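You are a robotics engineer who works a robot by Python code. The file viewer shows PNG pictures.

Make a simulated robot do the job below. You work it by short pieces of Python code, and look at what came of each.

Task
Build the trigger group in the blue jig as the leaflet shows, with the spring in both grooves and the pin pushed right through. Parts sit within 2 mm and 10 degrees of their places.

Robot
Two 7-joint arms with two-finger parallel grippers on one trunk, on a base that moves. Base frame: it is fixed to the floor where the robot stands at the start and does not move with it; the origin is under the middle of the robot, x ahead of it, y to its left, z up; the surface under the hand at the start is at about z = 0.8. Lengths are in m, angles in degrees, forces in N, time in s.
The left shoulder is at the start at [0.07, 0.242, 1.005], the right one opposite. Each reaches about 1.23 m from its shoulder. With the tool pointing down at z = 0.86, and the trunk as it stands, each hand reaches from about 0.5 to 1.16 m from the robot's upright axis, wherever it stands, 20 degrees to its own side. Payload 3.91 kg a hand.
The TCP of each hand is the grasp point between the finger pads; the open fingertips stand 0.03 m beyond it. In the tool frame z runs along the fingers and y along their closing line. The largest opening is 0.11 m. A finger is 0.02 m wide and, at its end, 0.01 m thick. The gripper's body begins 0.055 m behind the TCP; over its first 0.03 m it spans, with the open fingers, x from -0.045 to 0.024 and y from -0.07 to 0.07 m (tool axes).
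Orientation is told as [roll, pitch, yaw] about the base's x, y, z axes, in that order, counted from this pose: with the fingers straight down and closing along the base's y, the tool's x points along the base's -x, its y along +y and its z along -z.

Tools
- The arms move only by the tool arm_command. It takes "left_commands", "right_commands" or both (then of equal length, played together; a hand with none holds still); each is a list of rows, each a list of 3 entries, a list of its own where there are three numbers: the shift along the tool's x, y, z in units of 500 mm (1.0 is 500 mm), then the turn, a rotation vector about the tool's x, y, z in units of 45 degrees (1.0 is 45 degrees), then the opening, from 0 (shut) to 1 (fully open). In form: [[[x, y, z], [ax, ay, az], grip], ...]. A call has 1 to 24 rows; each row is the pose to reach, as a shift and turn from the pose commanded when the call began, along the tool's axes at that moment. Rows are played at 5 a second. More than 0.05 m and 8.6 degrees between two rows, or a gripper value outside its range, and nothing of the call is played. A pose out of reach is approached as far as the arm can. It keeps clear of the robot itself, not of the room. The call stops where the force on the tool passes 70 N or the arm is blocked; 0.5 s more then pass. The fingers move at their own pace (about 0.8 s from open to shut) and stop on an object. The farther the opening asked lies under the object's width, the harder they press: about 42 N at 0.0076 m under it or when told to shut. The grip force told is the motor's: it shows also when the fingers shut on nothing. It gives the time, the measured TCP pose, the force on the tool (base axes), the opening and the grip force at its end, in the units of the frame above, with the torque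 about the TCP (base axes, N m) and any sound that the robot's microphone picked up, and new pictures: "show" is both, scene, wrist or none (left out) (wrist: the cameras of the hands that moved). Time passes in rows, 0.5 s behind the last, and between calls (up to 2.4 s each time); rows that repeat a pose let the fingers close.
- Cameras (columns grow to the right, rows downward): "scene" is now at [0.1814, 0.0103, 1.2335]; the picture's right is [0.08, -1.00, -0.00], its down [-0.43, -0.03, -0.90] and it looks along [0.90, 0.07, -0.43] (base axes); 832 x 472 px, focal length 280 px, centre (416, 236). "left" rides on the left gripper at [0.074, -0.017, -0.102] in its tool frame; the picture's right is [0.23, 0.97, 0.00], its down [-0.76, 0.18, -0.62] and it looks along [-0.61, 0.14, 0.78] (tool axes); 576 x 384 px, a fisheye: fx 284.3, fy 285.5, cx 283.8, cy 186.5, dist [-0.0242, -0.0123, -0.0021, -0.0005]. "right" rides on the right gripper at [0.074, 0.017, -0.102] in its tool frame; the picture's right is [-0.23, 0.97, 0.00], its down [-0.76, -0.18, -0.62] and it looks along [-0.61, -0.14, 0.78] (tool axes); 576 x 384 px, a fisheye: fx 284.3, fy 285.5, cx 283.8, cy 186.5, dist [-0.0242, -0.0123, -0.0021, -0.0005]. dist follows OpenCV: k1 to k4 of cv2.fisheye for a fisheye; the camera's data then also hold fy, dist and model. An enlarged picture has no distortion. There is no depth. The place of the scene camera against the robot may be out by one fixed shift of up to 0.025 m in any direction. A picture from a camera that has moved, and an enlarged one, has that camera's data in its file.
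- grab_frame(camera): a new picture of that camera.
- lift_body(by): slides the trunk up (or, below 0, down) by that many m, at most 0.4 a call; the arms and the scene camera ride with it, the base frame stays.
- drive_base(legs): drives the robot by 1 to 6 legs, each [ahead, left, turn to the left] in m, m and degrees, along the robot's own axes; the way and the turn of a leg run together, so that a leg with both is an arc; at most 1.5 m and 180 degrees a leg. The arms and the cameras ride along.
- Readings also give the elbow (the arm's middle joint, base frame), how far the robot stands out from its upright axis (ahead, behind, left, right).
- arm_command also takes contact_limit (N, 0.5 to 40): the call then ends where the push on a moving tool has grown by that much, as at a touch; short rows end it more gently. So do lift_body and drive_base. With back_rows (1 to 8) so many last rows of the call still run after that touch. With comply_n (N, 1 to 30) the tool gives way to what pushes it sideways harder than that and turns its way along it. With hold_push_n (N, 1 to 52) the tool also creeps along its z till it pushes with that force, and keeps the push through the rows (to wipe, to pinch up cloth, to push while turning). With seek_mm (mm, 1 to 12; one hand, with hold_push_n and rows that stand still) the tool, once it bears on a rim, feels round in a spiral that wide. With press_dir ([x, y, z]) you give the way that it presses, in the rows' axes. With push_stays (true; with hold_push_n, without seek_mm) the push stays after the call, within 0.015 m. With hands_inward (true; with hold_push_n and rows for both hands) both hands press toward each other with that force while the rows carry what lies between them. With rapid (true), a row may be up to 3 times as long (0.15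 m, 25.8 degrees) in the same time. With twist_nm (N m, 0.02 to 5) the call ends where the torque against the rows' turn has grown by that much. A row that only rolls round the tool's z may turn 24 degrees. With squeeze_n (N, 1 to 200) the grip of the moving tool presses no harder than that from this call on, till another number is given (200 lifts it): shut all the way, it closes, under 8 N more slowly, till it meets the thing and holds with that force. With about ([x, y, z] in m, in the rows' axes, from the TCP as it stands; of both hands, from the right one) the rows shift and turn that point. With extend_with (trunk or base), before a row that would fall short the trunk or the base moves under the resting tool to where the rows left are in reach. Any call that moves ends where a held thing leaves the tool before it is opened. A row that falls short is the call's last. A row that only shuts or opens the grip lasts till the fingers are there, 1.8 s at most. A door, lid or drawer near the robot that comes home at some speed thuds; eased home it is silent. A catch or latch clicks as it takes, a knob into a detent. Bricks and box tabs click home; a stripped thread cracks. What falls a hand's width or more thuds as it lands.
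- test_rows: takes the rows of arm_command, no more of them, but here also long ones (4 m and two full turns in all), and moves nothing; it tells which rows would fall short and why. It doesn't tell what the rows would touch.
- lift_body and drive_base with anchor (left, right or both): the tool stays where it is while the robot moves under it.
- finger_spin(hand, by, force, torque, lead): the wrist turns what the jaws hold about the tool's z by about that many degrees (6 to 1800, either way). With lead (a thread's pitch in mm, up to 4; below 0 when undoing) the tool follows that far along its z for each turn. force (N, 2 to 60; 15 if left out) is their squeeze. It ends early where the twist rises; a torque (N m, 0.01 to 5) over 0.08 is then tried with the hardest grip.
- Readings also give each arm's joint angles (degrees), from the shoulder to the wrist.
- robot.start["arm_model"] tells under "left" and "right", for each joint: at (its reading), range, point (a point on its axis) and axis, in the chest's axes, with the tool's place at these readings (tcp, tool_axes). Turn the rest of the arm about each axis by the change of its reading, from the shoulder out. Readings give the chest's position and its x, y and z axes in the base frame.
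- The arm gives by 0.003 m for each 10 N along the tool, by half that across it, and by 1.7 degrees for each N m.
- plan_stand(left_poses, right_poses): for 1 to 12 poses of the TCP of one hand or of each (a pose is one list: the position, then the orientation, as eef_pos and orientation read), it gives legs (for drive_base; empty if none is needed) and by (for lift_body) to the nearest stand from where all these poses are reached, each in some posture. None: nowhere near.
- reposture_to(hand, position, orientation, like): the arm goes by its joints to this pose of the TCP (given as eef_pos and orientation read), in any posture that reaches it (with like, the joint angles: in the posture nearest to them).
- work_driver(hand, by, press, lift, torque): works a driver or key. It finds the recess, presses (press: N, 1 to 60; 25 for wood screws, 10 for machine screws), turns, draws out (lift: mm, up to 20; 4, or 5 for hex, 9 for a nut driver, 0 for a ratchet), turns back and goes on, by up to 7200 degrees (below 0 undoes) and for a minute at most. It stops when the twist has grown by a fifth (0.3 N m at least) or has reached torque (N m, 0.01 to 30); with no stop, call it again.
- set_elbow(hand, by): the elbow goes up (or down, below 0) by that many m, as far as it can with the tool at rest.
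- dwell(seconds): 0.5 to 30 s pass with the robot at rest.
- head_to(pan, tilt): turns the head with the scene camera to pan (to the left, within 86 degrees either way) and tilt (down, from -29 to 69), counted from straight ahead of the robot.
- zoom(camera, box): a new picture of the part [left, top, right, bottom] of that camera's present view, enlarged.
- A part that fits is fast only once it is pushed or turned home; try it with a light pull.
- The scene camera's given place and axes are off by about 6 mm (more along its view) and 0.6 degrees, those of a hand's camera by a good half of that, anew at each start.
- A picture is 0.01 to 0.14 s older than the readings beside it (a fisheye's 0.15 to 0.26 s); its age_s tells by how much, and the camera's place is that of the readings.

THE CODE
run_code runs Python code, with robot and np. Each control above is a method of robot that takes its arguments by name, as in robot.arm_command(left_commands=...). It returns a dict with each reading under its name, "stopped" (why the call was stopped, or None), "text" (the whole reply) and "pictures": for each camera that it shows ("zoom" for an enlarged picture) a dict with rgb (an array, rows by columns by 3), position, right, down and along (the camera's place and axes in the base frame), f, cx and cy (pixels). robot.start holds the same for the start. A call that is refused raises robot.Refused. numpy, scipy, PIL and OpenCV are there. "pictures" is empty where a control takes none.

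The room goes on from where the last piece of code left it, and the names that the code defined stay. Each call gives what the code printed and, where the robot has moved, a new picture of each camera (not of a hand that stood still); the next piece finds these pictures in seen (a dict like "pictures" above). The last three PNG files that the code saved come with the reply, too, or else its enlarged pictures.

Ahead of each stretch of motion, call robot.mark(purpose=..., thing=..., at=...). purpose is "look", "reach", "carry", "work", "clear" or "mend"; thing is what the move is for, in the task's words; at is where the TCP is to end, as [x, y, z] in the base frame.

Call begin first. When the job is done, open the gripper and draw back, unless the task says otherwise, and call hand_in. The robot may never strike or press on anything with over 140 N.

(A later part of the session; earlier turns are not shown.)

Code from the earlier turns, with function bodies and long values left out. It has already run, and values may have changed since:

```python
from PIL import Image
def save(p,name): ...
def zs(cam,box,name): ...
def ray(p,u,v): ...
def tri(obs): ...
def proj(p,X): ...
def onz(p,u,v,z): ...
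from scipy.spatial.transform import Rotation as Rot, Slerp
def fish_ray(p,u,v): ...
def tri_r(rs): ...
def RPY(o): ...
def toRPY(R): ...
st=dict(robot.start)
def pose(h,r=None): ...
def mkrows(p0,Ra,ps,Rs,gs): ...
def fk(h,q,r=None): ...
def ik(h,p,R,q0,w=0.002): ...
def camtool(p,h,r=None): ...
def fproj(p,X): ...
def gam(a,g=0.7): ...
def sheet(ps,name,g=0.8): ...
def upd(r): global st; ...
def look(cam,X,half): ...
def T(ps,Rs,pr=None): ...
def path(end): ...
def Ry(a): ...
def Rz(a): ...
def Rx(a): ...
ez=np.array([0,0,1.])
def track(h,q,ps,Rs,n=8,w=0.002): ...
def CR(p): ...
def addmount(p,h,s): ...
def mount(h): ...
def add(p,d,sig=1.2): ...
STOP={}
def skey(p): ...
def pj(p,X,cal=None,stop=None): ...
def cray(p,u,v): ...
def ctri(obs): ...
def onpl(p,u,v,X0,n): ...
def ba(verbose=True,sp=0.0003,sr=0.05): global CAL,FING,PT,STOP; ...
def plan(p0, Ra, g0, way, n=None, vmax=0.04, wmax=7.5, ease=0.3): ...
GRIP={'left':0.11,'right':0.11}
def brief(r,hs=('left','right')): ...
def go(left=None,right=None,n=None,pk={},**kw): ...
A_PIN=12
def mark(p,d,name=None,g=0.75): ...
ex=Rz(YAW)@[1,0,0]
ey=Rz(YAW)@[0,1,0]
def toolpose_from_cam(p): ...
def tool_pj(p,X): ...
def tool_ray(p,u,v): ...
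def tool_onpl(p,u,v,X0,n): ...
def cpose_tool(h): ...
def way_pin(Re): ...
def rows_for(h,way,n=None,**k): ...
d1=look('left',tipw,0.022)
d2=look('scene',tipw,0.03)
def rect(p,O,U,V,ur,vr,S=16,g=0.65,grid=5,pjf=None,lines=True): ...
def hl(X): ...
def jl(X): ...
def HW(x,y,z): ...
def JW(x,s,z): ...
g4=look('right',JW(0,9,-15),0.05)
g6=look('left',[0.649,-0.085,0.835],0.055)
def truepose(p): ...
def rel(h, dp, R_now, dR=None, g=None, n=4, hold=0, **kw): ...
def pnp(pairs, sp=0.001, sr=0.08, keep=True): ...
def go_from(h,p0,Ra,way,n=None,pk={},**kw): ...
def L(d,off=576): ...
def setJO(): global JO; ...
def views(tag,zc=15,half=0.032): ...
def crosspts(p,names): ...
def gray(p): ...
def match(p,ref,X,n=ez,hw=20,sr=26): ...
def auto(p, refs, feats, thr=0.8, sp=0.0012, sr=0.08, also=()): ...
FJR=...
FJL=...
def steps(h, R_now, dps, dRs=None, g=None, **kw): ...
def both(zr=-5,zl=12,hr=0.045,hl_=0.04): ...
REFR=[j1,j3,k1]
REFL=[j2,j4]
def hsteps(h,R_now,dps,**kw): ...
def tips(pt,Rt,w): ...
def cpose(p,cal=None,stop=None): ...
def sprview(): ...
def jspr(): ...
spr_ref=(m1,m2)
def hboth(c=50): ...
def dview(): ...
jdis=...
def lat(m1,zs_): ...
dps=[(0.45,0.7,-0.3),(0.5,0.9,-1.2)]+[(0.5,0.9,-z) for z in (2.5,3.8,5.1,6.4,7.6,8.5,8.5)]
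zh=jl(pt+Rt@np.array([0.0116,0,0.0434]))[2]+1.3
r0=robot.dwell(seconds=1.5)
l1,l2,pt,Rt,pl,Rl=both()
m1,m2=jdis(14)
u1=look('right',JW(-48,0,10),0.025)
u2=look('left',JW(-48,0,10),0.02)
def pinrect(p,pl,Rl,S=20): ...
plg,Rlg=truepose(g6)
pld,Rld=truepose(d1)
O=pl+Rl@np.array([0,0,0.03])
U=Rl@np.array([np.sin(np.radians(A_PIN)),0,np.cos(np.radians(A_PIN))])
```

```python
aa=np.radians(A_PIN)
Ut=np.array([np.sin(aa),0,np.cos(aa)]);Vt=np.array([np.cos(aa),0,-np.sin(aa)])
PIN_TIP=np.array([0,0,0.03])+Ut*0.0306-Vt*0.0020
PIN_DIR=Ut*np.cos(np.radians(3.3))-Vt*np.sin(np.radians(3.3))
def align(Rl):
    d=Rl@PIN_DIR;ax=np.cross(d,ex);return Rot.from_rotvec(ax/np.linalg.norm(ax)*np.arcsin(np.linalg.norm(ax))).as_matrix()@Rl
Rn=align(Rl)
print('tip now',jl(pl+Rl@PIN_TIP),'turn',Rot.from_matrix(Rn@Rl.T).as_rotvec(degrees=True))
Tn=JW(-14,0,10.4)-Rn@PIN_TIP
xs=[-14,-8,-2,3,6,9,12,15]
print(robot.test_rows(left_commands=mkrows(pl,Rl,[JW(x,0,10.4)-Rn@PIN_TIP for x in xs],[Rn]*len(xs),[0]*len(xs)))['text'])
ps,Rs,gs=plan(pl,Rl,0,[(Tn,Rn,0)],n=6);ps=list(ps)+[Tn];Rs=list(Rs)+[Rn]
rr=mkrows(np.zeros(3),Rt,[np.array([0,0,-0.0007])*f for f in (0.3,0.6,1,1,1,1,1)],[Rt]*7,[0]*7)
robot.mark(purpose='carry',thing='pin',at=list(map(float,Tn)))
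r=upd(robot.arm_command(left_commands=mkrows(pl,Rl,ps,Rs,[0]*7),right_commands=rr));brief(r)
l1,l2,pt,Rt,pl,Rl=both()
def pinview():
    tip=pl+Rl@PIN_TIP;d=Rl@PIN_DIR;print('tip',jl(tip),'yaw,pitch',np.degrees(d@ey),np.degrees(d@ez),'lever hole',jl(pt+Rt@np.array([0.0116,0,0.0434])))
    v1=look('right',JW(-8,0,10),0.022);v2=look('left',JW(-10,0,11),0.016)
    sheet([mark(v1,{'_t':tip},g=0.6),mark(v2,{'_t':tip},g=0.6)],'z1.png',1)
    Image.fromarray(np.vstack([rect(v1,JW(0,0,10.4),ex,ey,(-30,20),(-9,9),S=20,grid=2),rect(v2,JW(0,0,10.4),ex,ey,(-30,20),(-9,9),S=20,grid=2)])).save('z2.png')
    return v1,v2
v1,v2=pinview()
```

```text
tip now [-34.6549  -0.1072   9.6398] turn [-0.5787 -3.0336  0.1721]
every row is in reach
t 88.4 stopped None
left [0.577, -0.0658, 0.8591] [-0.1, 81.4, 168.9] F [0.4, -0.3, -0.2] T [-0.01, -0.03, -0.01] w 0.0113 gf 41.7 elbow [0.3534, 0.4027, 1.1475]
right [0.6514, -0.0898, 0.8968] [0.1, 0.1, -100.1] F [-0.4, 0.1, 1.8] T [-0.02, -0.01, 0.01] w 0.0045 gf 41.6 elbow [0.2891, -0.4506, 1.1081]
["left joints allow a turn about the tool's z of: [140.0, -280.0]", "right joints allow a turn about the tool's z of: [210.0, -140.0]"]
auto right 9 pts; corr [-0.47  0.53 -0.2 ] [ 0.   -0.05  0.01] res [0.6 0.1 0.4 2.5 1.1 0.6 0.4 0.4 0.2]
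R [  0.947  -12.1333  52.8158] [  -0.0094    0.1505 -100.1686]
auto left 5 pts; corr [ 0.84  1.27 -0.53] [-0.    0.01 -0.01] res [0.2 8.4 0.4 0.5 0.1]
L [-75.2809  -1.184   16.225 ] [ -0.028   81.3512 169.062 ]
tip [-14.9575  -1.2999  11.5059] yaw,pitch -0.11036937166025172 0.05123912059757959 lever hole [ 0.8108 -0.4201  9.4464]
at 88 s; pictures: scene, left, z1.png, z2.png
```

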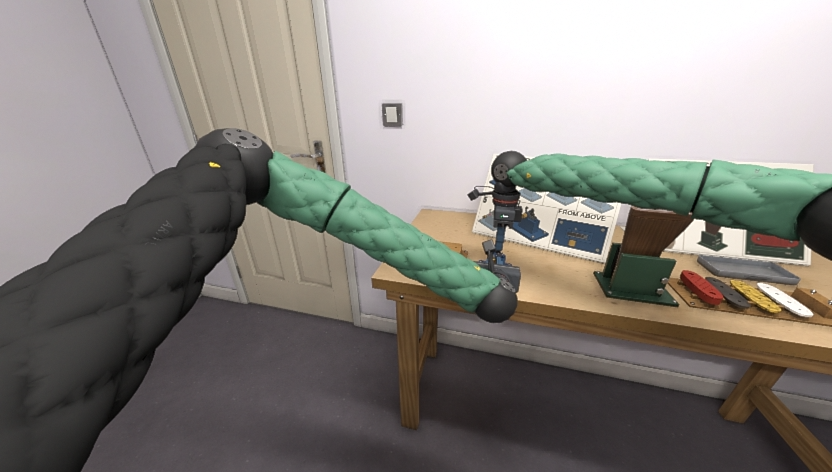

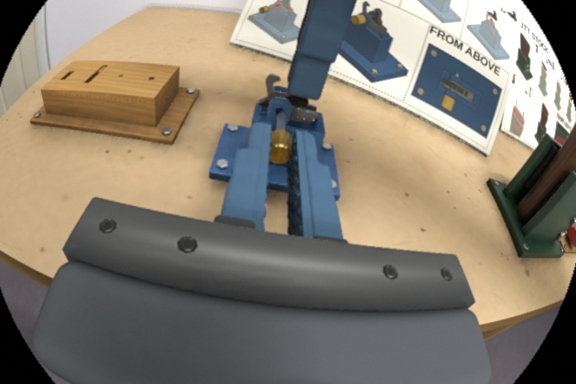

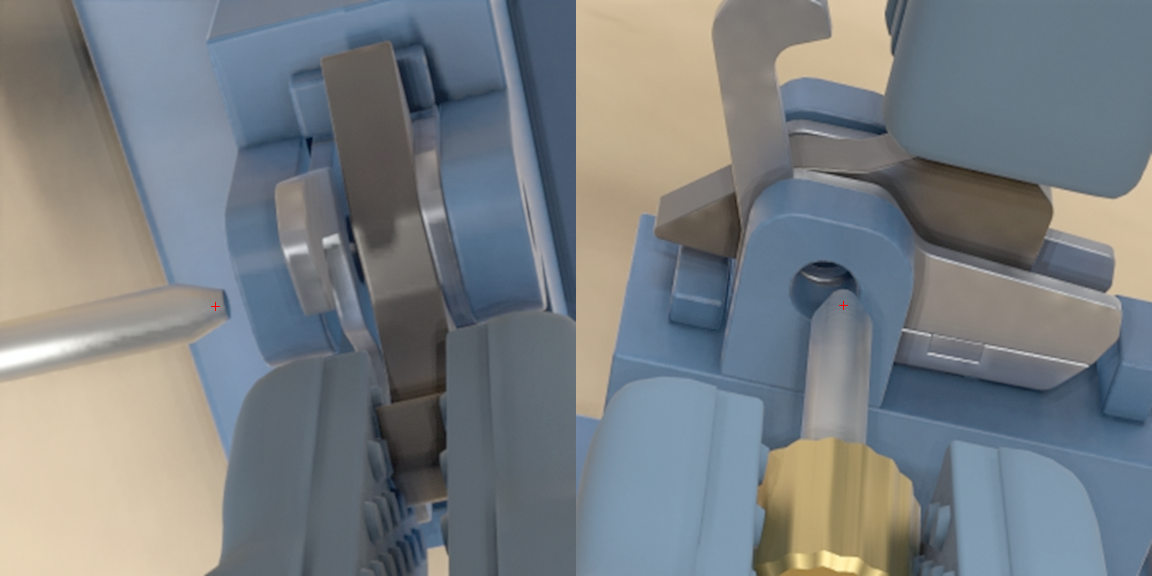

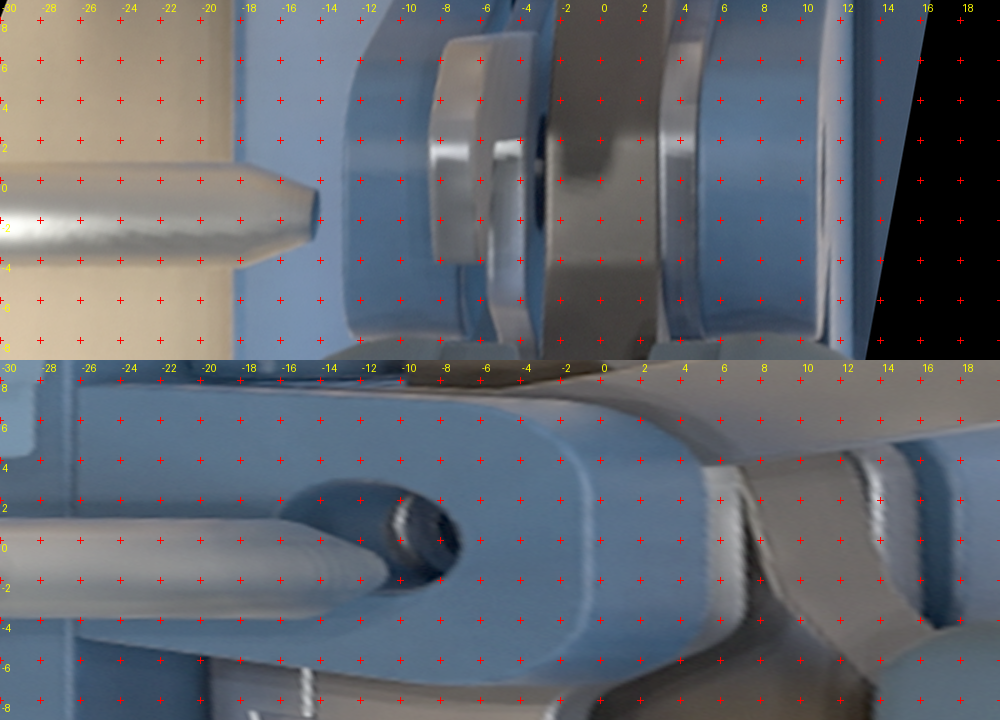

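```python
robot.mark(purpose='work',thing='pin',at=list(map(float,JW(15,0,10.4)-Rl@PIN_TIP)))
dps=[(0.4,-1.0,-0.8),(1.2,-1.4,-1.1),(2.6,-1.4,-1.1),(4.2,-1.4,-1.1),(5.8,-1.4,-1.1),(7.4,-1.4,-1.1),(8,-1.4,-1.1),(8,-1.4,-1.1),(8,-1.4,-1.1)]
r=steps('left',Rl,dps,contact_limit=10);brief(r,['right'])
REFL.append(l2);l2['corr']=STOP[skey(l2)].copy()
FJL+= [(JW(-11.3,-5,15),-ex),(JW(-11.3,5,15),-ex),(JW(-5,31,5.4),ez),(JW(5.3,-11.9,2.8),ez)]
def both(zr=-5,zl=12,hr=0.045,hl_=0.04):
    a=look('right',JW(0,5,zr),hr);b=look('left',JW(0,9,zl),hl_);c=look('left',JW(0,9,-15),0.065)
    pt,Rt=auto(a,REFR,FJR);print('R',jl(pt),toRPY(Rt))
    pl,Rl=auto(b,REFL[:2],FJL,also=(c,));print('L',jl(pl),toRPY(Rl))
    return a,b,pt,Rt,pl,Rl
l1,l2,pt,Rt,pl,Rl=both();v1,v2=pinview()
```

```text
t 90.4 stopped None
left [0.588, -0.0643, 0.8574] [0.0, 81.6, 168.7] F [-1.6, -3.4, 2.6] T [-0.05, -0.14, -0.18] w 0.0113 gf 42.0 elbow [0.3562, 0.4069, 1.1464]
["left joints allow a turn about the tool's z of: [140.0, -280.0]"]
t 90.4 stopped None
right [0.6513, -0.0899, 0.8967] [0.1, 0.1, -100.1] F [-0.3, 0.5, 0.1] T [-0.02, 0.0, 0.0] w 0.0045 gf 42.6 elbow [0.2891, -0.4506, 1.1081]
["left joints allow a turn about the tool's z of: [140.0, -280.0]"]
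auto right 8 pts; corr [-0.48  0.63 -0.4 ] [ 0.01 -0.04  0.01] res [0.5 0.1 2.4 1.2 0.6 0.4 0.6 0.3]
R [  0.9249 -12.1937  52.9462] [   0.0098    0.2131 -100.1665]
auto left 14 pts; corr [ 0.14 -0.6  -1.54] [ 0.02 -0.03 -0.01] res [0.3 1.8 0.8 0.7 1.4 0.4 0.1 0.3 1.  8.2 1.3 2.4 3.9 0.8]
L [-66.2865   0.5558  14.2181] [ -0.0201  81.6058 168.7821]
tip [-5.9441  0.1368  9.7671] yaw,pitch -0.39797768687048435 0.30580379668464414 lever hole [ 0.8023 -0.433   9.5897]
at 90 s; pictures: scene, left, z1.png, z2.png
```

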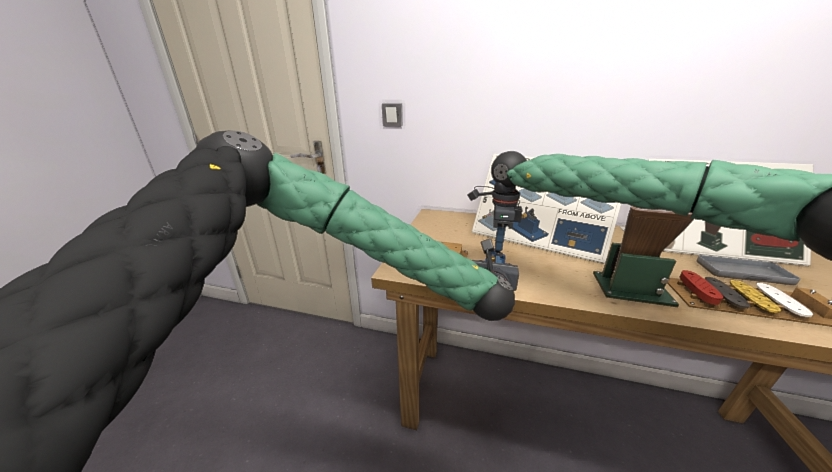

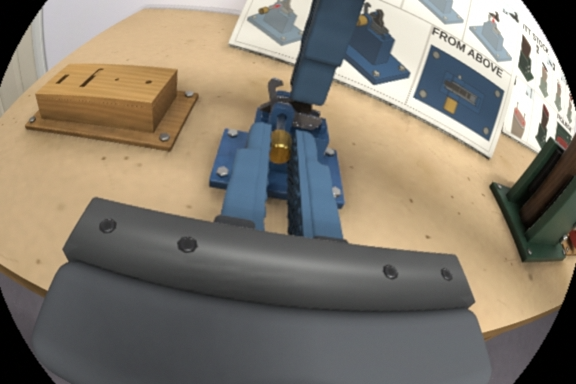

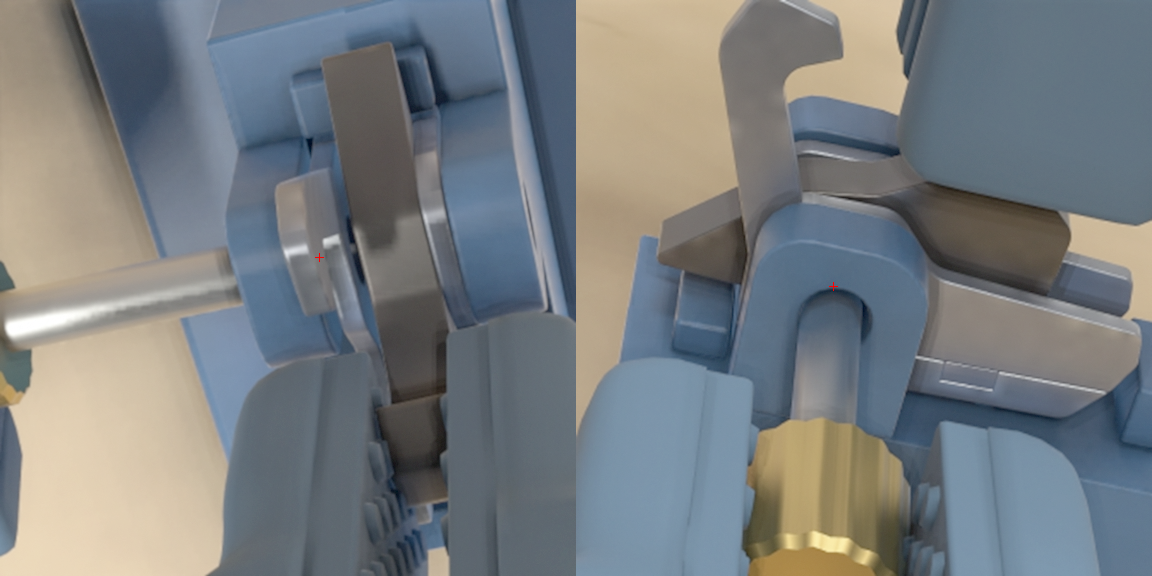

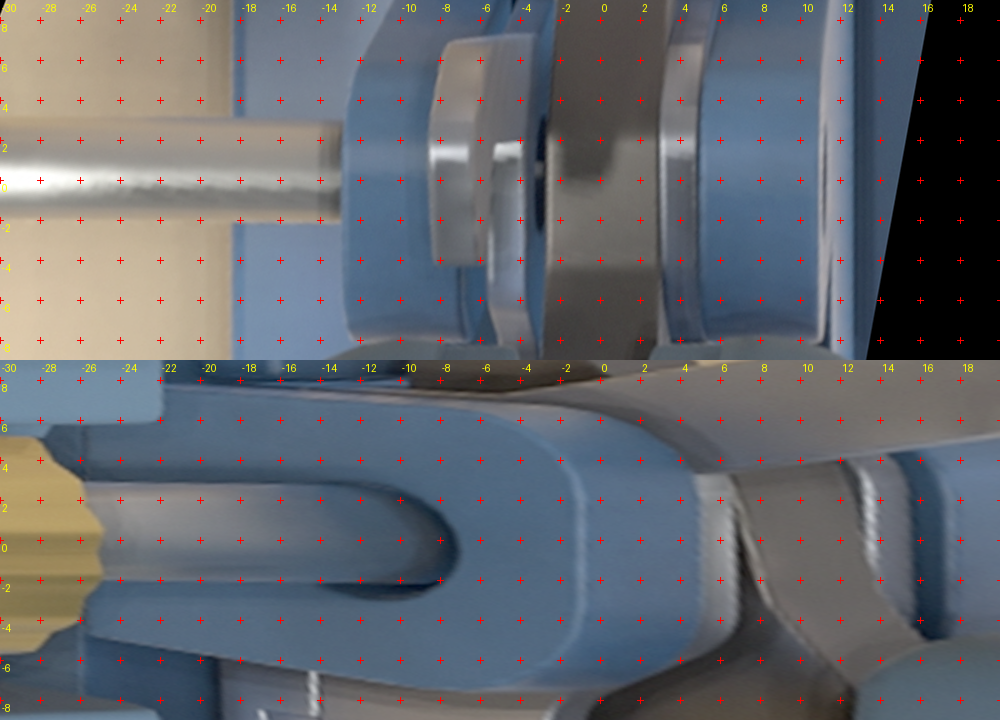

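```python
dps=[(0.8,0.6,0.6)]+[(x,0.7,0.7) for x in (2.2,3.8,5.4,7,8.6,10.2,11.8,13.2,14,14,14)]
r=steps('left',Rl,dps,contact_limit=14);brief(r,['right'])
l1,l2,pt,Rt,pl,Rl=both();v1,v2=pinview()
```

```text
t 93.0 stopped None
left [0.6006, -0.068, 0.8568] [0.2, 81.5, 169.1] F [-2.0, -2.2, 3.2] T [-0.03, -0.1, -0.12] w 0.0113 gf 42.0 elbow [0.3574, 0.4022, 1.1431]
["left joints allow a turn about the tool's z of: [140.0, -280.0]"]
t 93.0 stopped None
right [0.651, -0.0901, 0.8954] [0.1, 0.1, -100.1] F [0.6, 0.7, 0.2] T [0.03, 0.01, 0.02] w 0.0045 gf 42.3 elbow [0.2895, -0.447, 1.1068]
["left joints allow a turn about the tool's z of: [140.0, -280.0]"]
auto right 6 pts; corr [-0.57  0.4  -0.48] [ 0.03 -0.01  0.01] res [0.3 0.1 1.4 0.4 0.6 0.3]
R [  0.8521 -12.1927  52.5839] [  -0.0054    0.131  -100.1872]
auto left 11 pts; corr [-0.67  0.08 -0.2 ] [ 0.02 -0.02 -0.04] res [3.7 4.8 0.9 1.1 1.  0.5 0.3 6.3 2.1 4.  0.7]
L [-51.9255   0.4757  14.6947] [  0.6111  81.3714 169.5541]
tip [8.399  0.205  9.9973] yaw,pitch -0.24993797590429298 0.07187211353277438 lever hole [ 0.7229 -0.4942  9.2105]
at 93 s; pictures: scene, left, z1.png, z2.png
```

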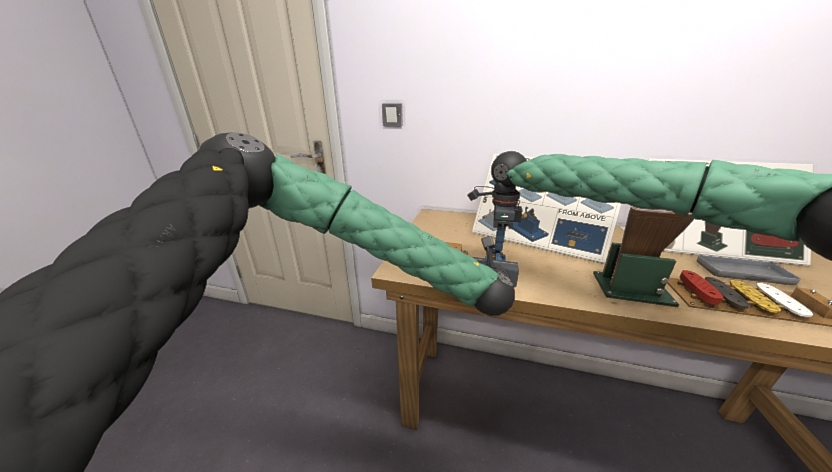

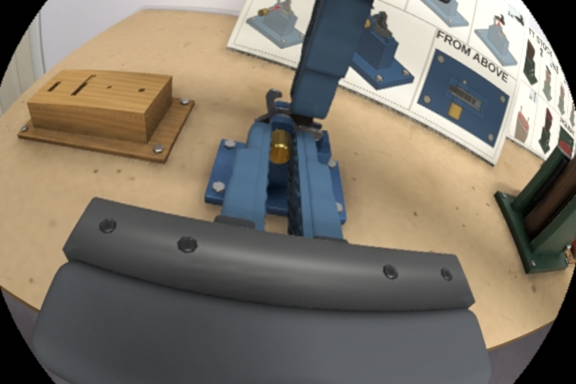

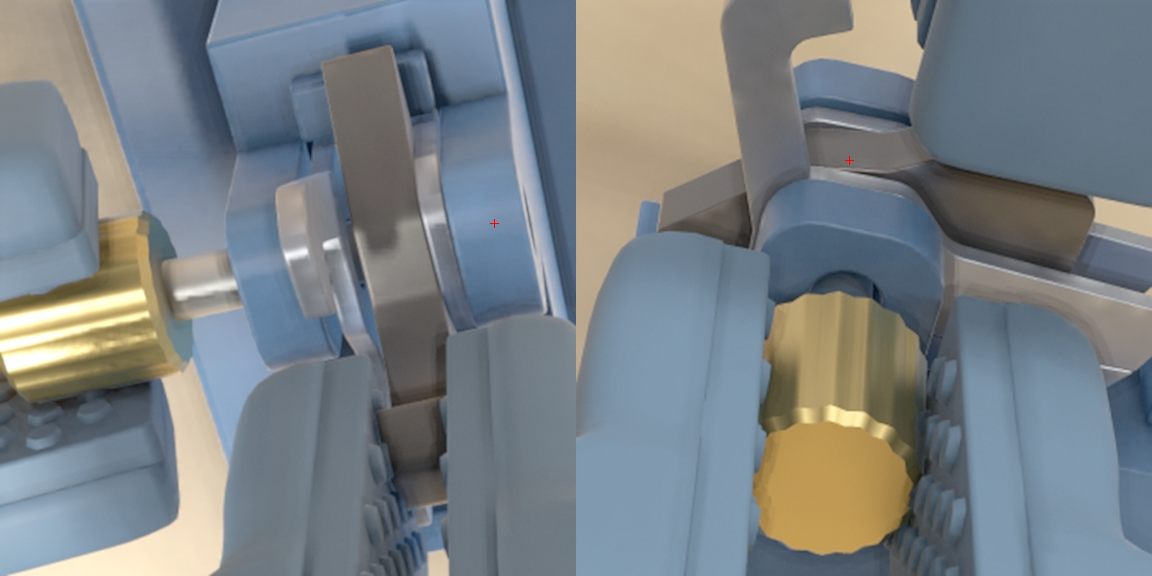

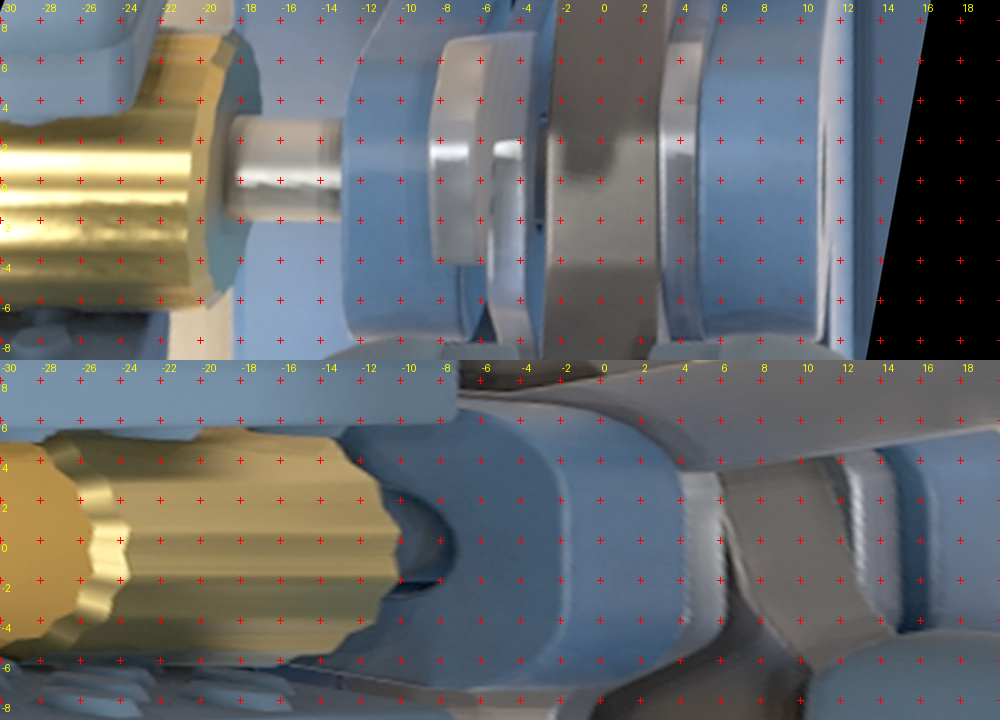

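```python
dps=[(1.2,0.4,0.5)]+[(x,0.4,0.5) for x in (2.8,4.3,5.6,6.6,7.4,8.1,8.7,9.2,9.2,9.2,9.2)]
r=steps('left',Rl,dps);brief(r,['right'])
l1,l2,pt,Rt,pl,Rl=both();v1,v2=pinview()
w1=look('right',JW(4,0,10),0.024);sheet([w1],'z3.png',0.6)
```

```text
t 95.5 stopped None
left [0.6087, -0.0696, 0.8579] [-0.4, 81.2, 168.6] F [-4.2, -0.4, -0.5] T [0.01, 0.04, -0.04] w 0.0113 gf 41.9 elbow [0.3572, 0.3975, 1.1431]
["left joints allow a turn about the tool's z of: [140.0, -280.0]"]
t 95.5 stopped None
right [0.651, -0.0901, 0.8954] [0.1, 0.1, -100.1] F [0.7, -0.2, -0.4] T [-0.06, 0.0, 0.01] w 0.0045 gf 42.1 elbow [0.2888, -0.4494, 1.1076]
["left joints allow a turn about the tool's z of: [140.0, -280.0]"]
auto right 6 pts; corr [-0.55  0.37 -0.44] [ 0.03 -0.01  0.01] res [0.2 0.1 2.2 0.5 0.5 0.4]
R [  0.8528 -12.2167  52.5464] [  -0.0158    0.1204 -100.1847]
auto left 9 pts; corr [ 0.55 -0.34  2.03] [-0.01  0.   -0.04] res [9.  0.5 1.8 0.6 3.3 7.7 2.1 4.  0.3]
L [-43.3461  -0.4113  13.9062] [ -0.4329  81.1292 168.5694]
tip [16.9583 -0.6191  8.9536] yaw,pitch -0.20269000221207462 -0.17052179035550935 lever hole [ 0.7153 -0.5263  9.1709]
at 96 s; pictures: scene, left, z1.png, z2.png, z3.png
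```

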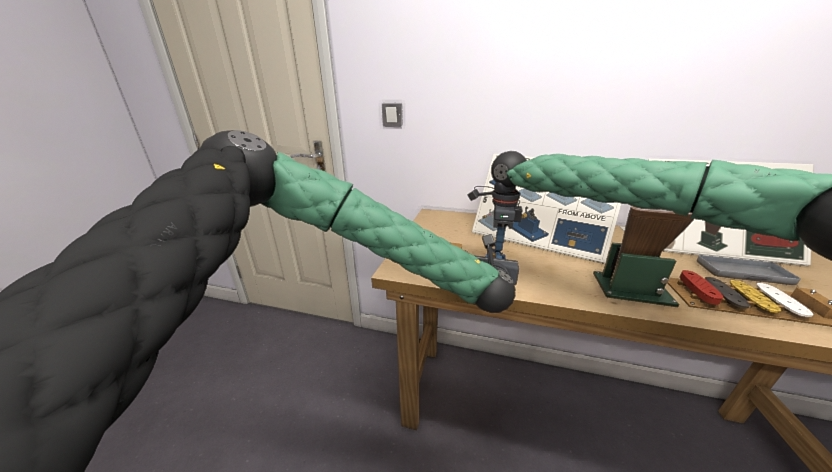

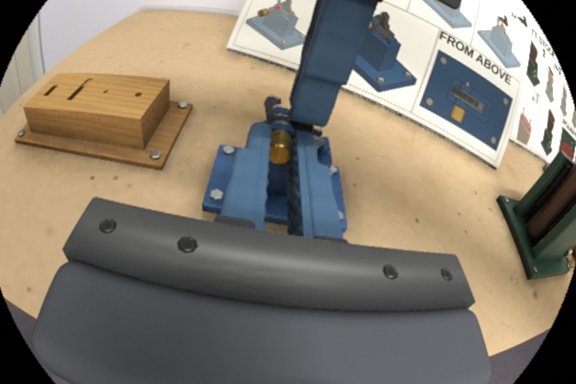

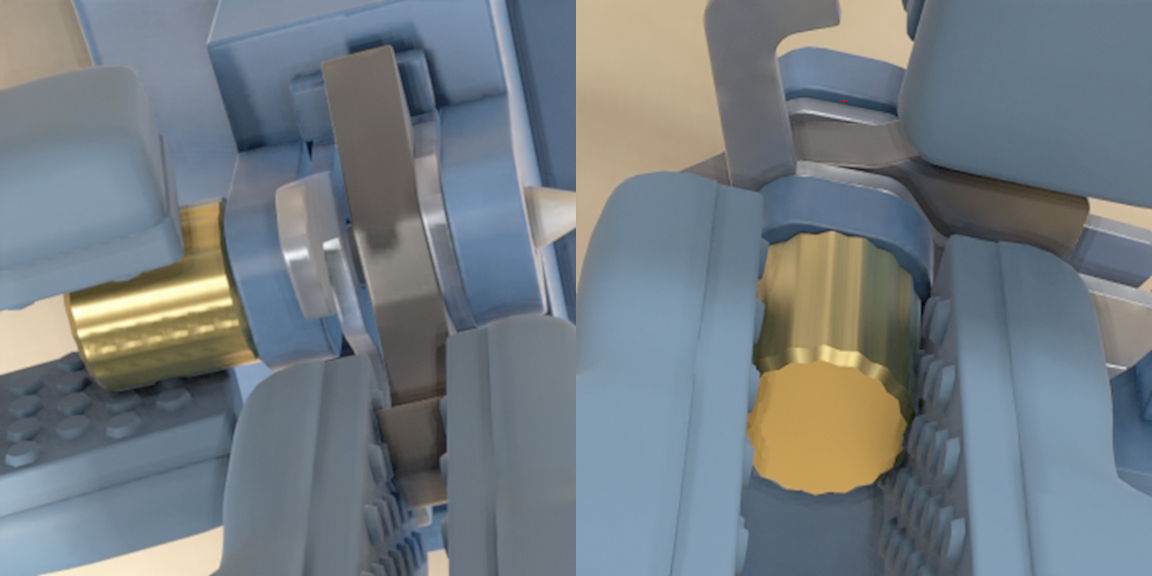

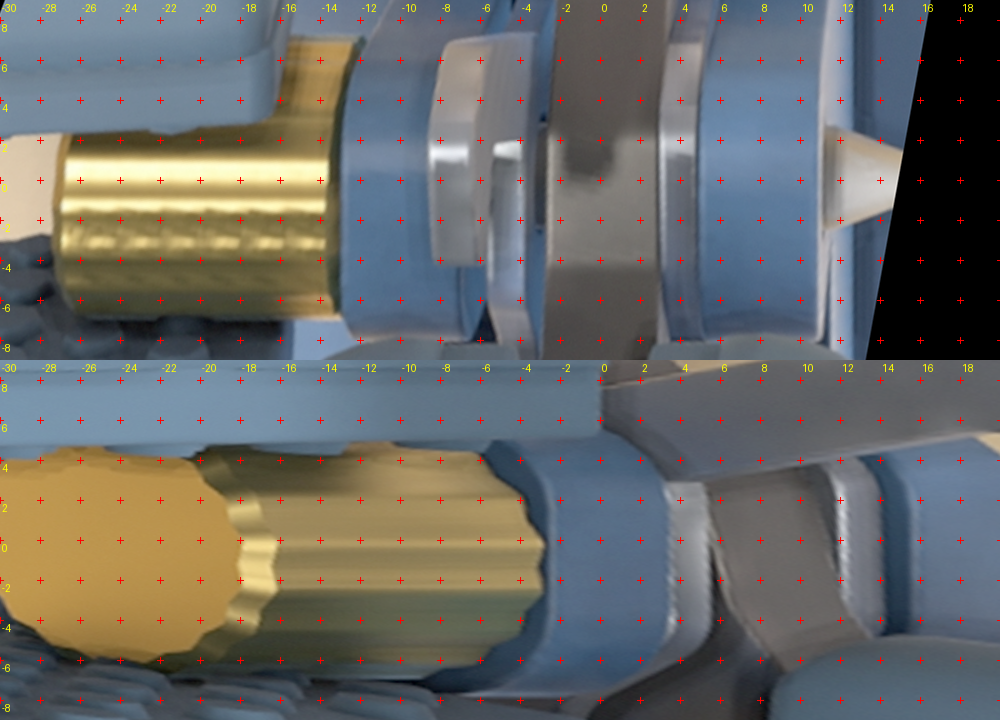

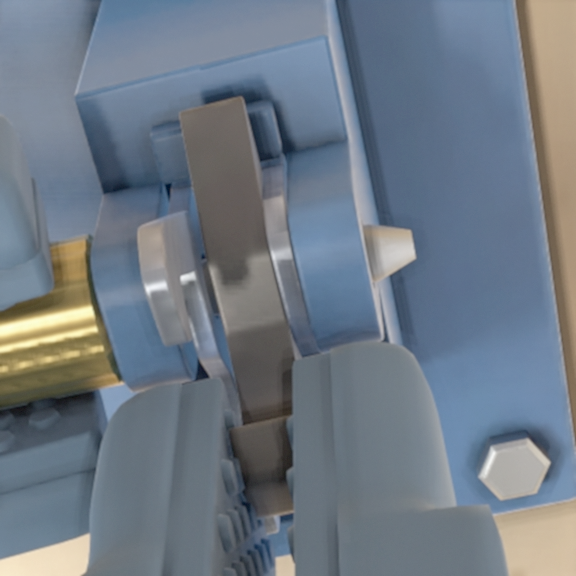

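```python
robot.mark(purpose='clear',thing='pin and lever (disconnector)',at=list(map(float,pt+[0,0,0.05])))
Ld=[0,0,0,4,13,25,36,44,49,51,51]
Lg=[0.028]*11
Rd=[0,0,0,0,0,0,0,3,14,32,45]
Rg=[0,0,0,0,0.018,0.018,0.018,0.018,0.018,0.018,0.018]
lr=mkrows(np.zeros(3),Rl,[-ex*d*1e-3 for d in Ld],[Rl]*11,Lg)
rr=mkrows(np.zeros(3),Rt,[ez*d*1e-3 for d in Rd],[Rt]*11,Rg)
r=upd(robot.arm_command(left_commands=lr,right_commands=rr));GRIP.update(left=0.028,right=0.018);brief(r)
l1,l2,pt,Rt,pl,Rl=both()
m1=look('right',JW(-4,6,10),0.028);m2=look('left',JW(-3,7,14),0.026)
sheet([m1,m2],'z1.png',0.6)
sheet([rect(m2,JW(-2.4,0,0),-ey,ez,(-18,32),(-2,36),S=18,grid=2,g=0.55)],'z2.png',1)
sheet([rect(m1,JW(0,0,10.4),ex,ey,(-28,20),(-32,18),S=16,grid=2,g=0.55)],'z3.png',1)
```

```text
t 98.8 stopped None
left [0.5587, -0.0607, 0.86] [-0.6, 81.3, 168.5] F [0.7, -0.3, 0.6] T [0.02, 0.01, -0.01] w 0.0284 gf 0.1 elbow [0.3547, 0.4073, 1.1542]
right [0.65, -0.0897, 0.9429] [-0.1, 0.1, -100.2] F [0.0, 0.7, 0.3] T [0.0, -0.02, 0.01] w 0.0174 gf 0.1 elbow [0.2869, -0.4437, 1.1263]
["left joints allow a turn about the tool's z of: [140.0, -280.0]", "right joints allow a turn about the tool's z of: [220.0, -140.0]"]
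auto right 8 pts; corr [-0.77 -1.75  1.25] [-0.   -0.04 -0.02] res [0.2 0.5 1.  0.2 0.1 0.2 0.3 0.3]
R [  0.6941 -11.0813  96.1614] [  -0.1049    0.098  -100.2034]
auto left 13 pts; corr [-0.52 -1.1   0.05] [-0.   -0.01  0.01] res [0.3 0.1 0.2 0.4 0.5 0.8 0.3 0.6 0.2 0.1 0.3 3.7 1. ]
L [-93.7002  -0.5367  15.3955] [ -0.8676  81.1381 168.1584]
at 99 s; pictures: scene, right, left, z1.png, z2.png, z3.png
```

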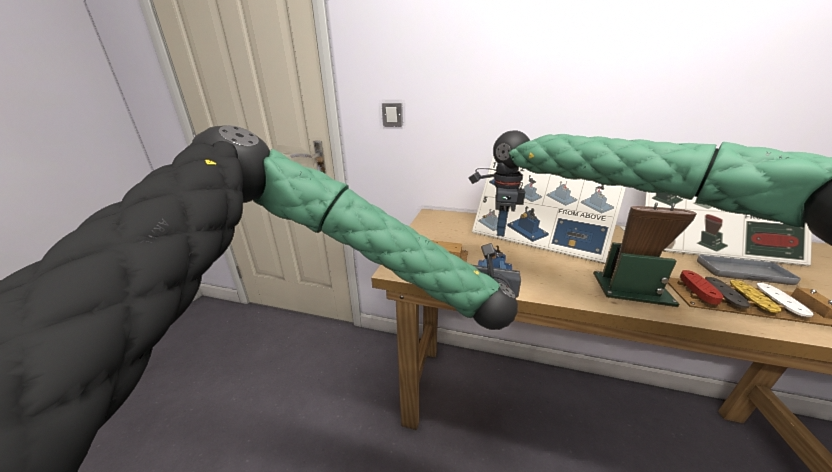

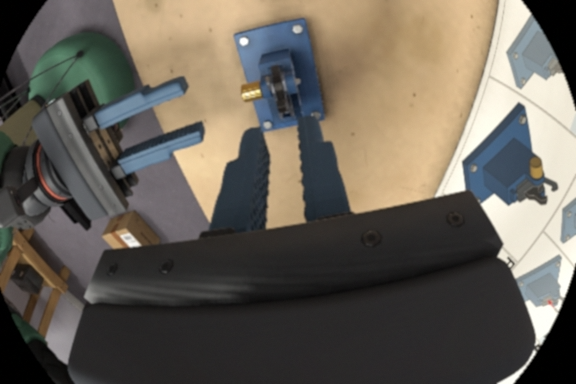

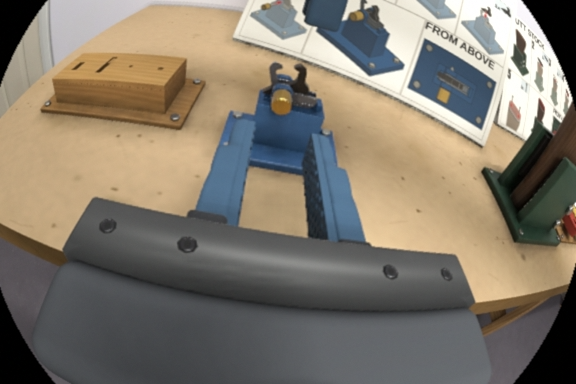

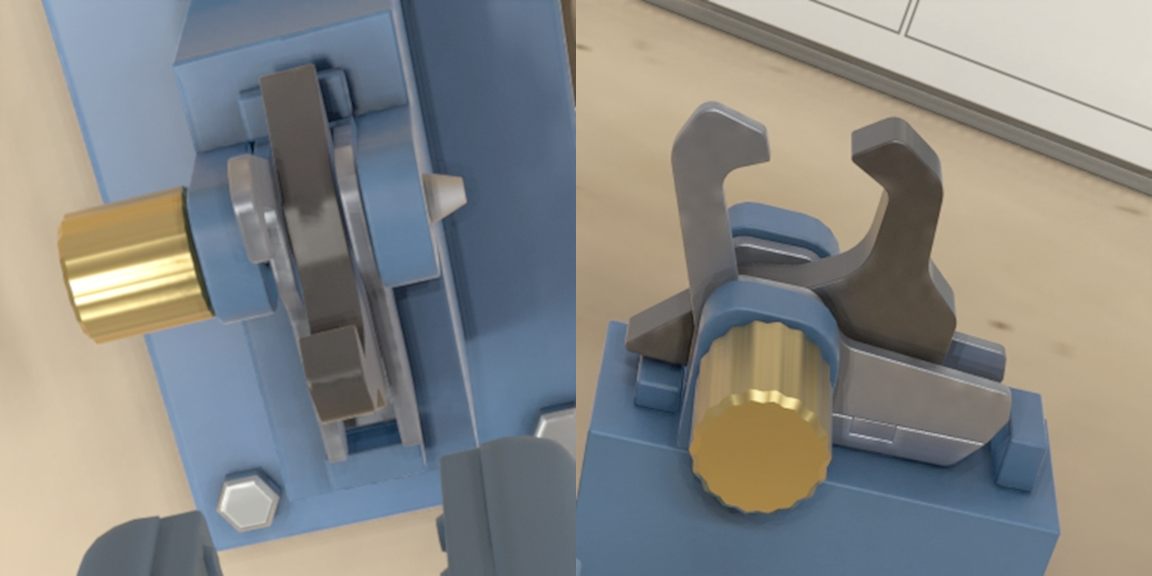

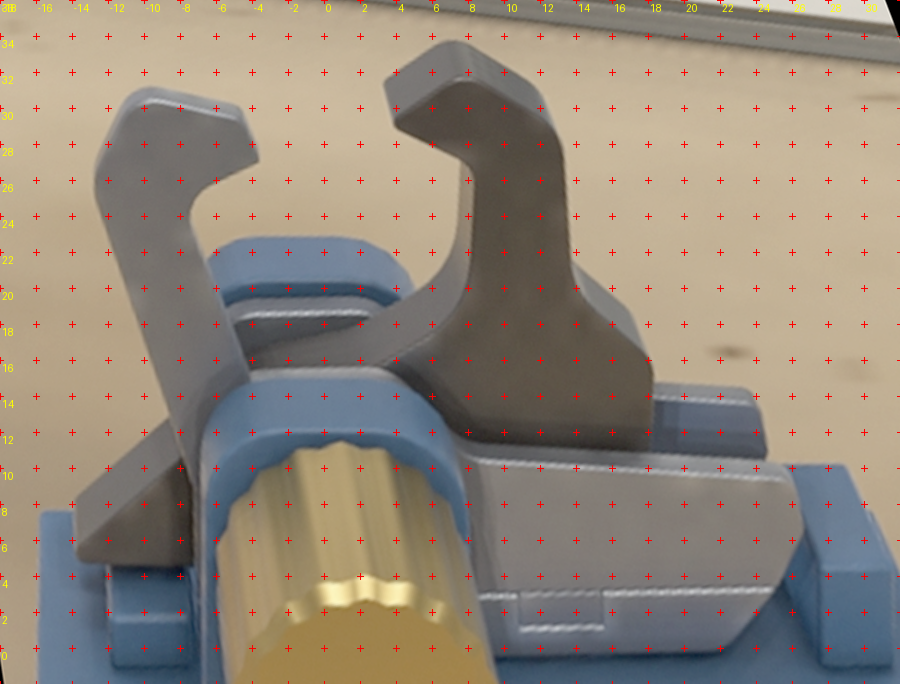

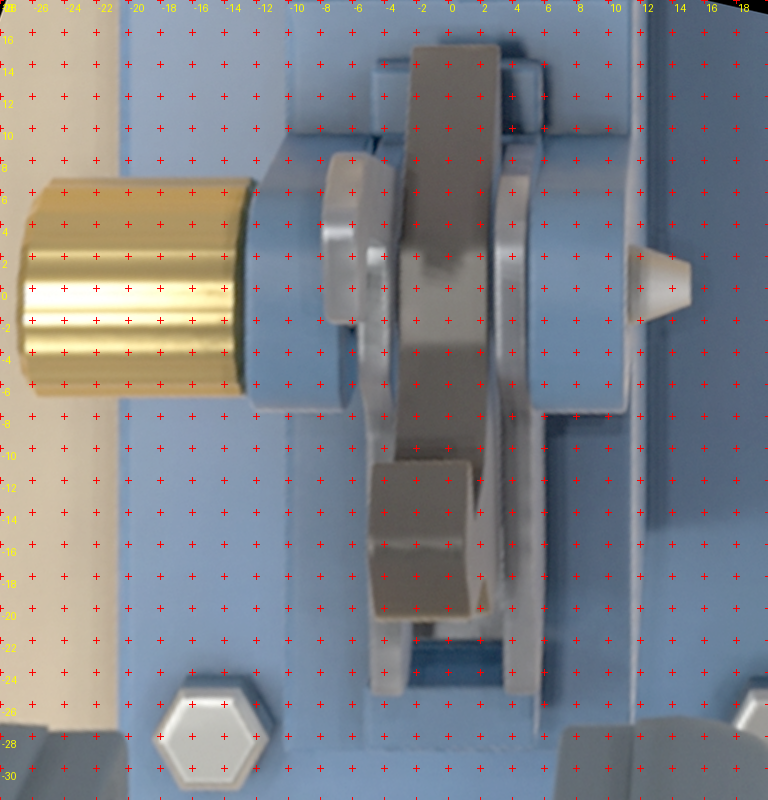

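```python
x1=look('right',JW(0,22,6),0.010);x2=look('left',JW(0,20,10),0.010)
sheet([x1,x2],'z1.png',0.5)
Image.fromarray(np.hstack([rect(x1,JW(0,0,4.3),ex,ey,(-8,8),(-32,-14),S=32,grid=2,g=0.5),rect(spr_ref[0],JW(0,0,4.3),ex,ey,(-8,8),(-32,-14),S=32,grid=2,g=0.5)])).save('z2.png')
for nm,X in dict(p4=None).items(): pass
F=robot.grab_frame(camera='right')['pictures']['right']
p=zs('right',[520,255,576,320],'z3.png')
```

```text
1.12 times; it has an f, cx and cy of its own
at 99 s; pictures: z1.png, z2.png, z3.png
```

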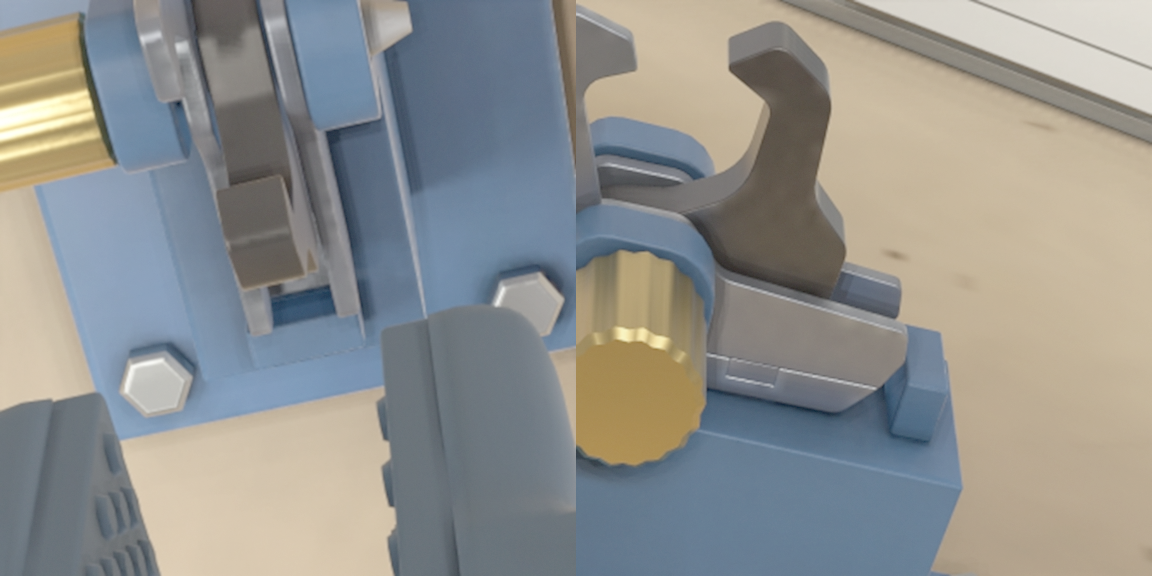

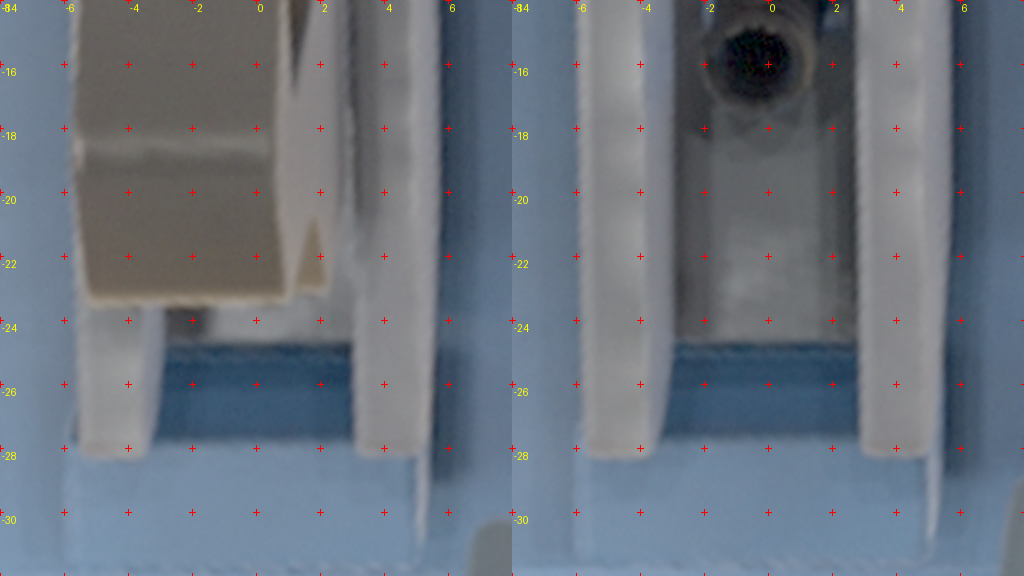

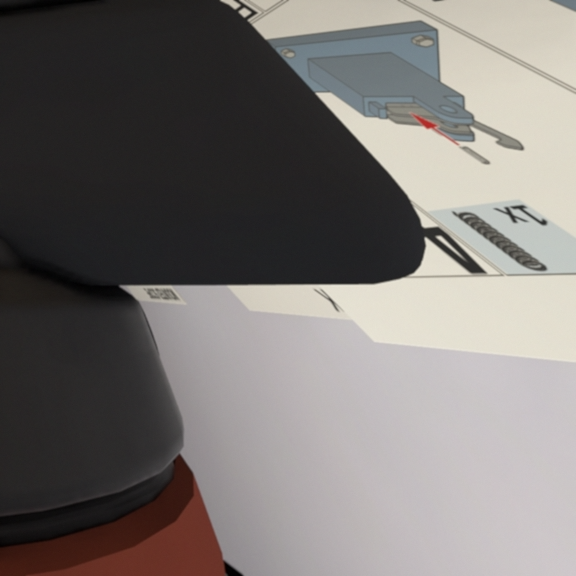

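```python
tgt=np.array([0.716,-0.290,0.955]);Rf=RPY([0,0,5])
t_,R_=mount('right');cam=tgt+Rf@t_;v=jl(cam)-np.array([0.4,-14.5,5]);print('cam',cam,'elev',np.degrees(np.arctan2(v[2],np.hypot(v[0],v[1]))),'az',np.degrees(np.arctan2(v[0],-v[1])))
w=[((pt+tgt)/2+[0.005,0,0.015],RPY([0,0,-47]),0.03),(tgt,Rf,0.04)]
ps,Rs,gs=plan(pt,Rt,0.018,w,n=19)
print(robot.test_rows(right_commands=mkrows(pt,Rt,ps,Rs,gs))['text'])
stock=np.array([[x,y,z] for x,y in [(0.60,-0.345),(0.565,-0.345),(0.60,-0.40),(0.555,-0.40),(0.58,-0.465),(0.54,-0.465)] for z in (1.025,)]+[[0.579,-0.394,1.04],[0.573,-0.423,1.04]])
def segd(P,a,b):
    t=np.clip((P-a)@(b-a)/((b-a)@(b-a)),0,1);return np.linalg.norm(P-(a+np.outer(t,b-a)),axis=1).min()
q=np.array(st['right_joint angles']);off=pt-fk('right',q)[0];print(off,fk('right',q)[2][3],st['right_elbow'])
for p,R in list(zip(ps,Rs))[::2]:
    q,e,P=ik('right',p-off,R,q);print(np.round(q),P[3],'forearm axis to stock',round(segd(stock,P[4],P[5]+off),3),'camera to stock',round(np.linalg.norm(stock-(p+R@t_),axis=1).min(),3))
```

```text
cam [ 0.6409 -0.2797  1.0574] elev 48.103606594677714 az 8.277317032283115
every row is in reach
[ 0.0073  0.0024 -0.0108] [ 0.2891 -0.4474  1.1229] [0.2869, -0.4437, 1.1263]
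[ 107.   35. -100.   85.  -76.   91.  -32.] [ 0.2896 -0.4468  1.1226] forearm axis to stock 0.15 camera to stock 0.334
[ 107.   36. -100.   84.  -77.   92.  -39.] [ 0.2874 -0.4506  1.1215] forearm axis to stock 0.147 camera to stock 0.325
[107.  37. -99.  83. -77.  93. -53.] [ 0.2833 -0.4578  1.1193] forearm axis to stock 0.141 camera to stock 0.305
[106.  38. -98.  81. -78.  94. -71.] [ 0.2785 -0.4662  1.1162] forearm axis to stock 0.134 camera to stock 0.276
[106.  39. -98.  79. -78.  95. -89.] [ 0.2739 -0.4743  1.1121] forearm axis to stock 0.127 camera to stock 0.241
[ 106.   40.  -97.   77.  -79.   96. -106.] [ 0.2694 -0.4822  1.1072] forearm axis to stock 0.119 camera to stock 0.202
[ 105.   41.  -97.   75.  -80.   96. -124.] [ 0.2652 -0.4893  1.1024] forearm axis to stock 0.114 camera to stock 0.16
[ 105.   42.  -96.   73.  -81.   96. -141.] [ 0.2614 -0.4957  1.0977] forearm axis to stock 0.103 camera to stock 0.119
[ 104.   42.  -96.   72.  -81.   97. -152.] [ 0.2591 -0.4996  1.0944] forearm axis to stock 0.097 camera to stock 0.093
[ 104.   42.  -96.   71.  -81.   97. -156.] [ 0.2582 -0.5012  1.093 ] forearm axis to stock 0.094 camera to stock 0.084
at 99 s; pictures: scene
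```

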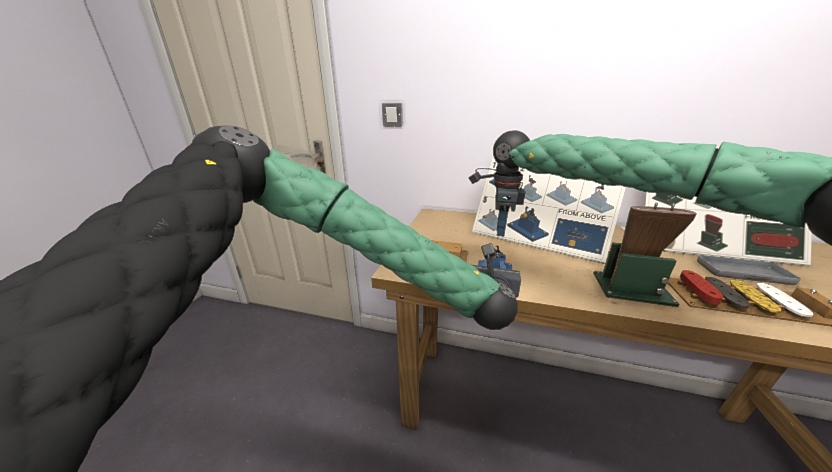

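```python
tgt=np.array([0.718,-0.295,0.951]);Rf=RPY([0,0,7])
w=[((pt+tgt)/2+[0.005,0,0.015],RPY([0,0,-46]),0.03),(tgt,Rf,0.04)]
ps,Rs,gs=plan(pt,Rt,0.018,w,n=20)
pl2,Rl2,gl=plan(pl,Rl,0.028,[(pl-ex*0.06+[0,0.02,0.02],Rl,0.04)],n=20)
kw=dict(right_commands=mkrows(pt,Rt,ps,Rs,gs),left_commands=mkrows(pl,Rl,pl2,Rl2,gl))
t=robot.test_rows(**kw)['text'];print(t)
if t.startswith('every'):
    robot.mark(purpose='look',thing='spring',at=list(map(float,tgt)))
    r=upd(robot.arm_command(**kw));GRIP.update(left=0.04,right=0.04);brief(r)
    y1=look('right',JW(0,12,10),0.022);y2=look('right',JW(0,15,6),0.008)
    sheet([y1,y2],'z1.png',0.5)
    sheet([rect(y2,JW(0,14.5,0),ex,ez,(-8,8),(-6,16),S=36,grid=2,g=0.4)],'z2.png',1)
```

```text
every row is in reach
t 103.5 stopped None
left [0.5009, -0.0279, 0.8771] [-0.2, 81.6, 168.7] F [-0.3, 0.3, -0.2] T [0.0, 0.0, 0.02] w 0.0455 gf 0.0 elbow [0.3417, 0.4352, 1.1713]
right [0.7178, -0.2966, 0.9543] [0.0, -0.3, 6.8] F [-0.1, 0.3, -0.2] T [-0.02, 0.03, 0.03] w 0.0398 gf 0.2 elbow [0.2514, -0.5019, 1.0923]
["left joints allow a turn about the tool's z of: [150.0, -290.0]", "right joints allow a turn about the tool's z of: [330.0, -10.0]"]
at 104 s; pictures: scene, right, left, z1.png, z2.png
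```

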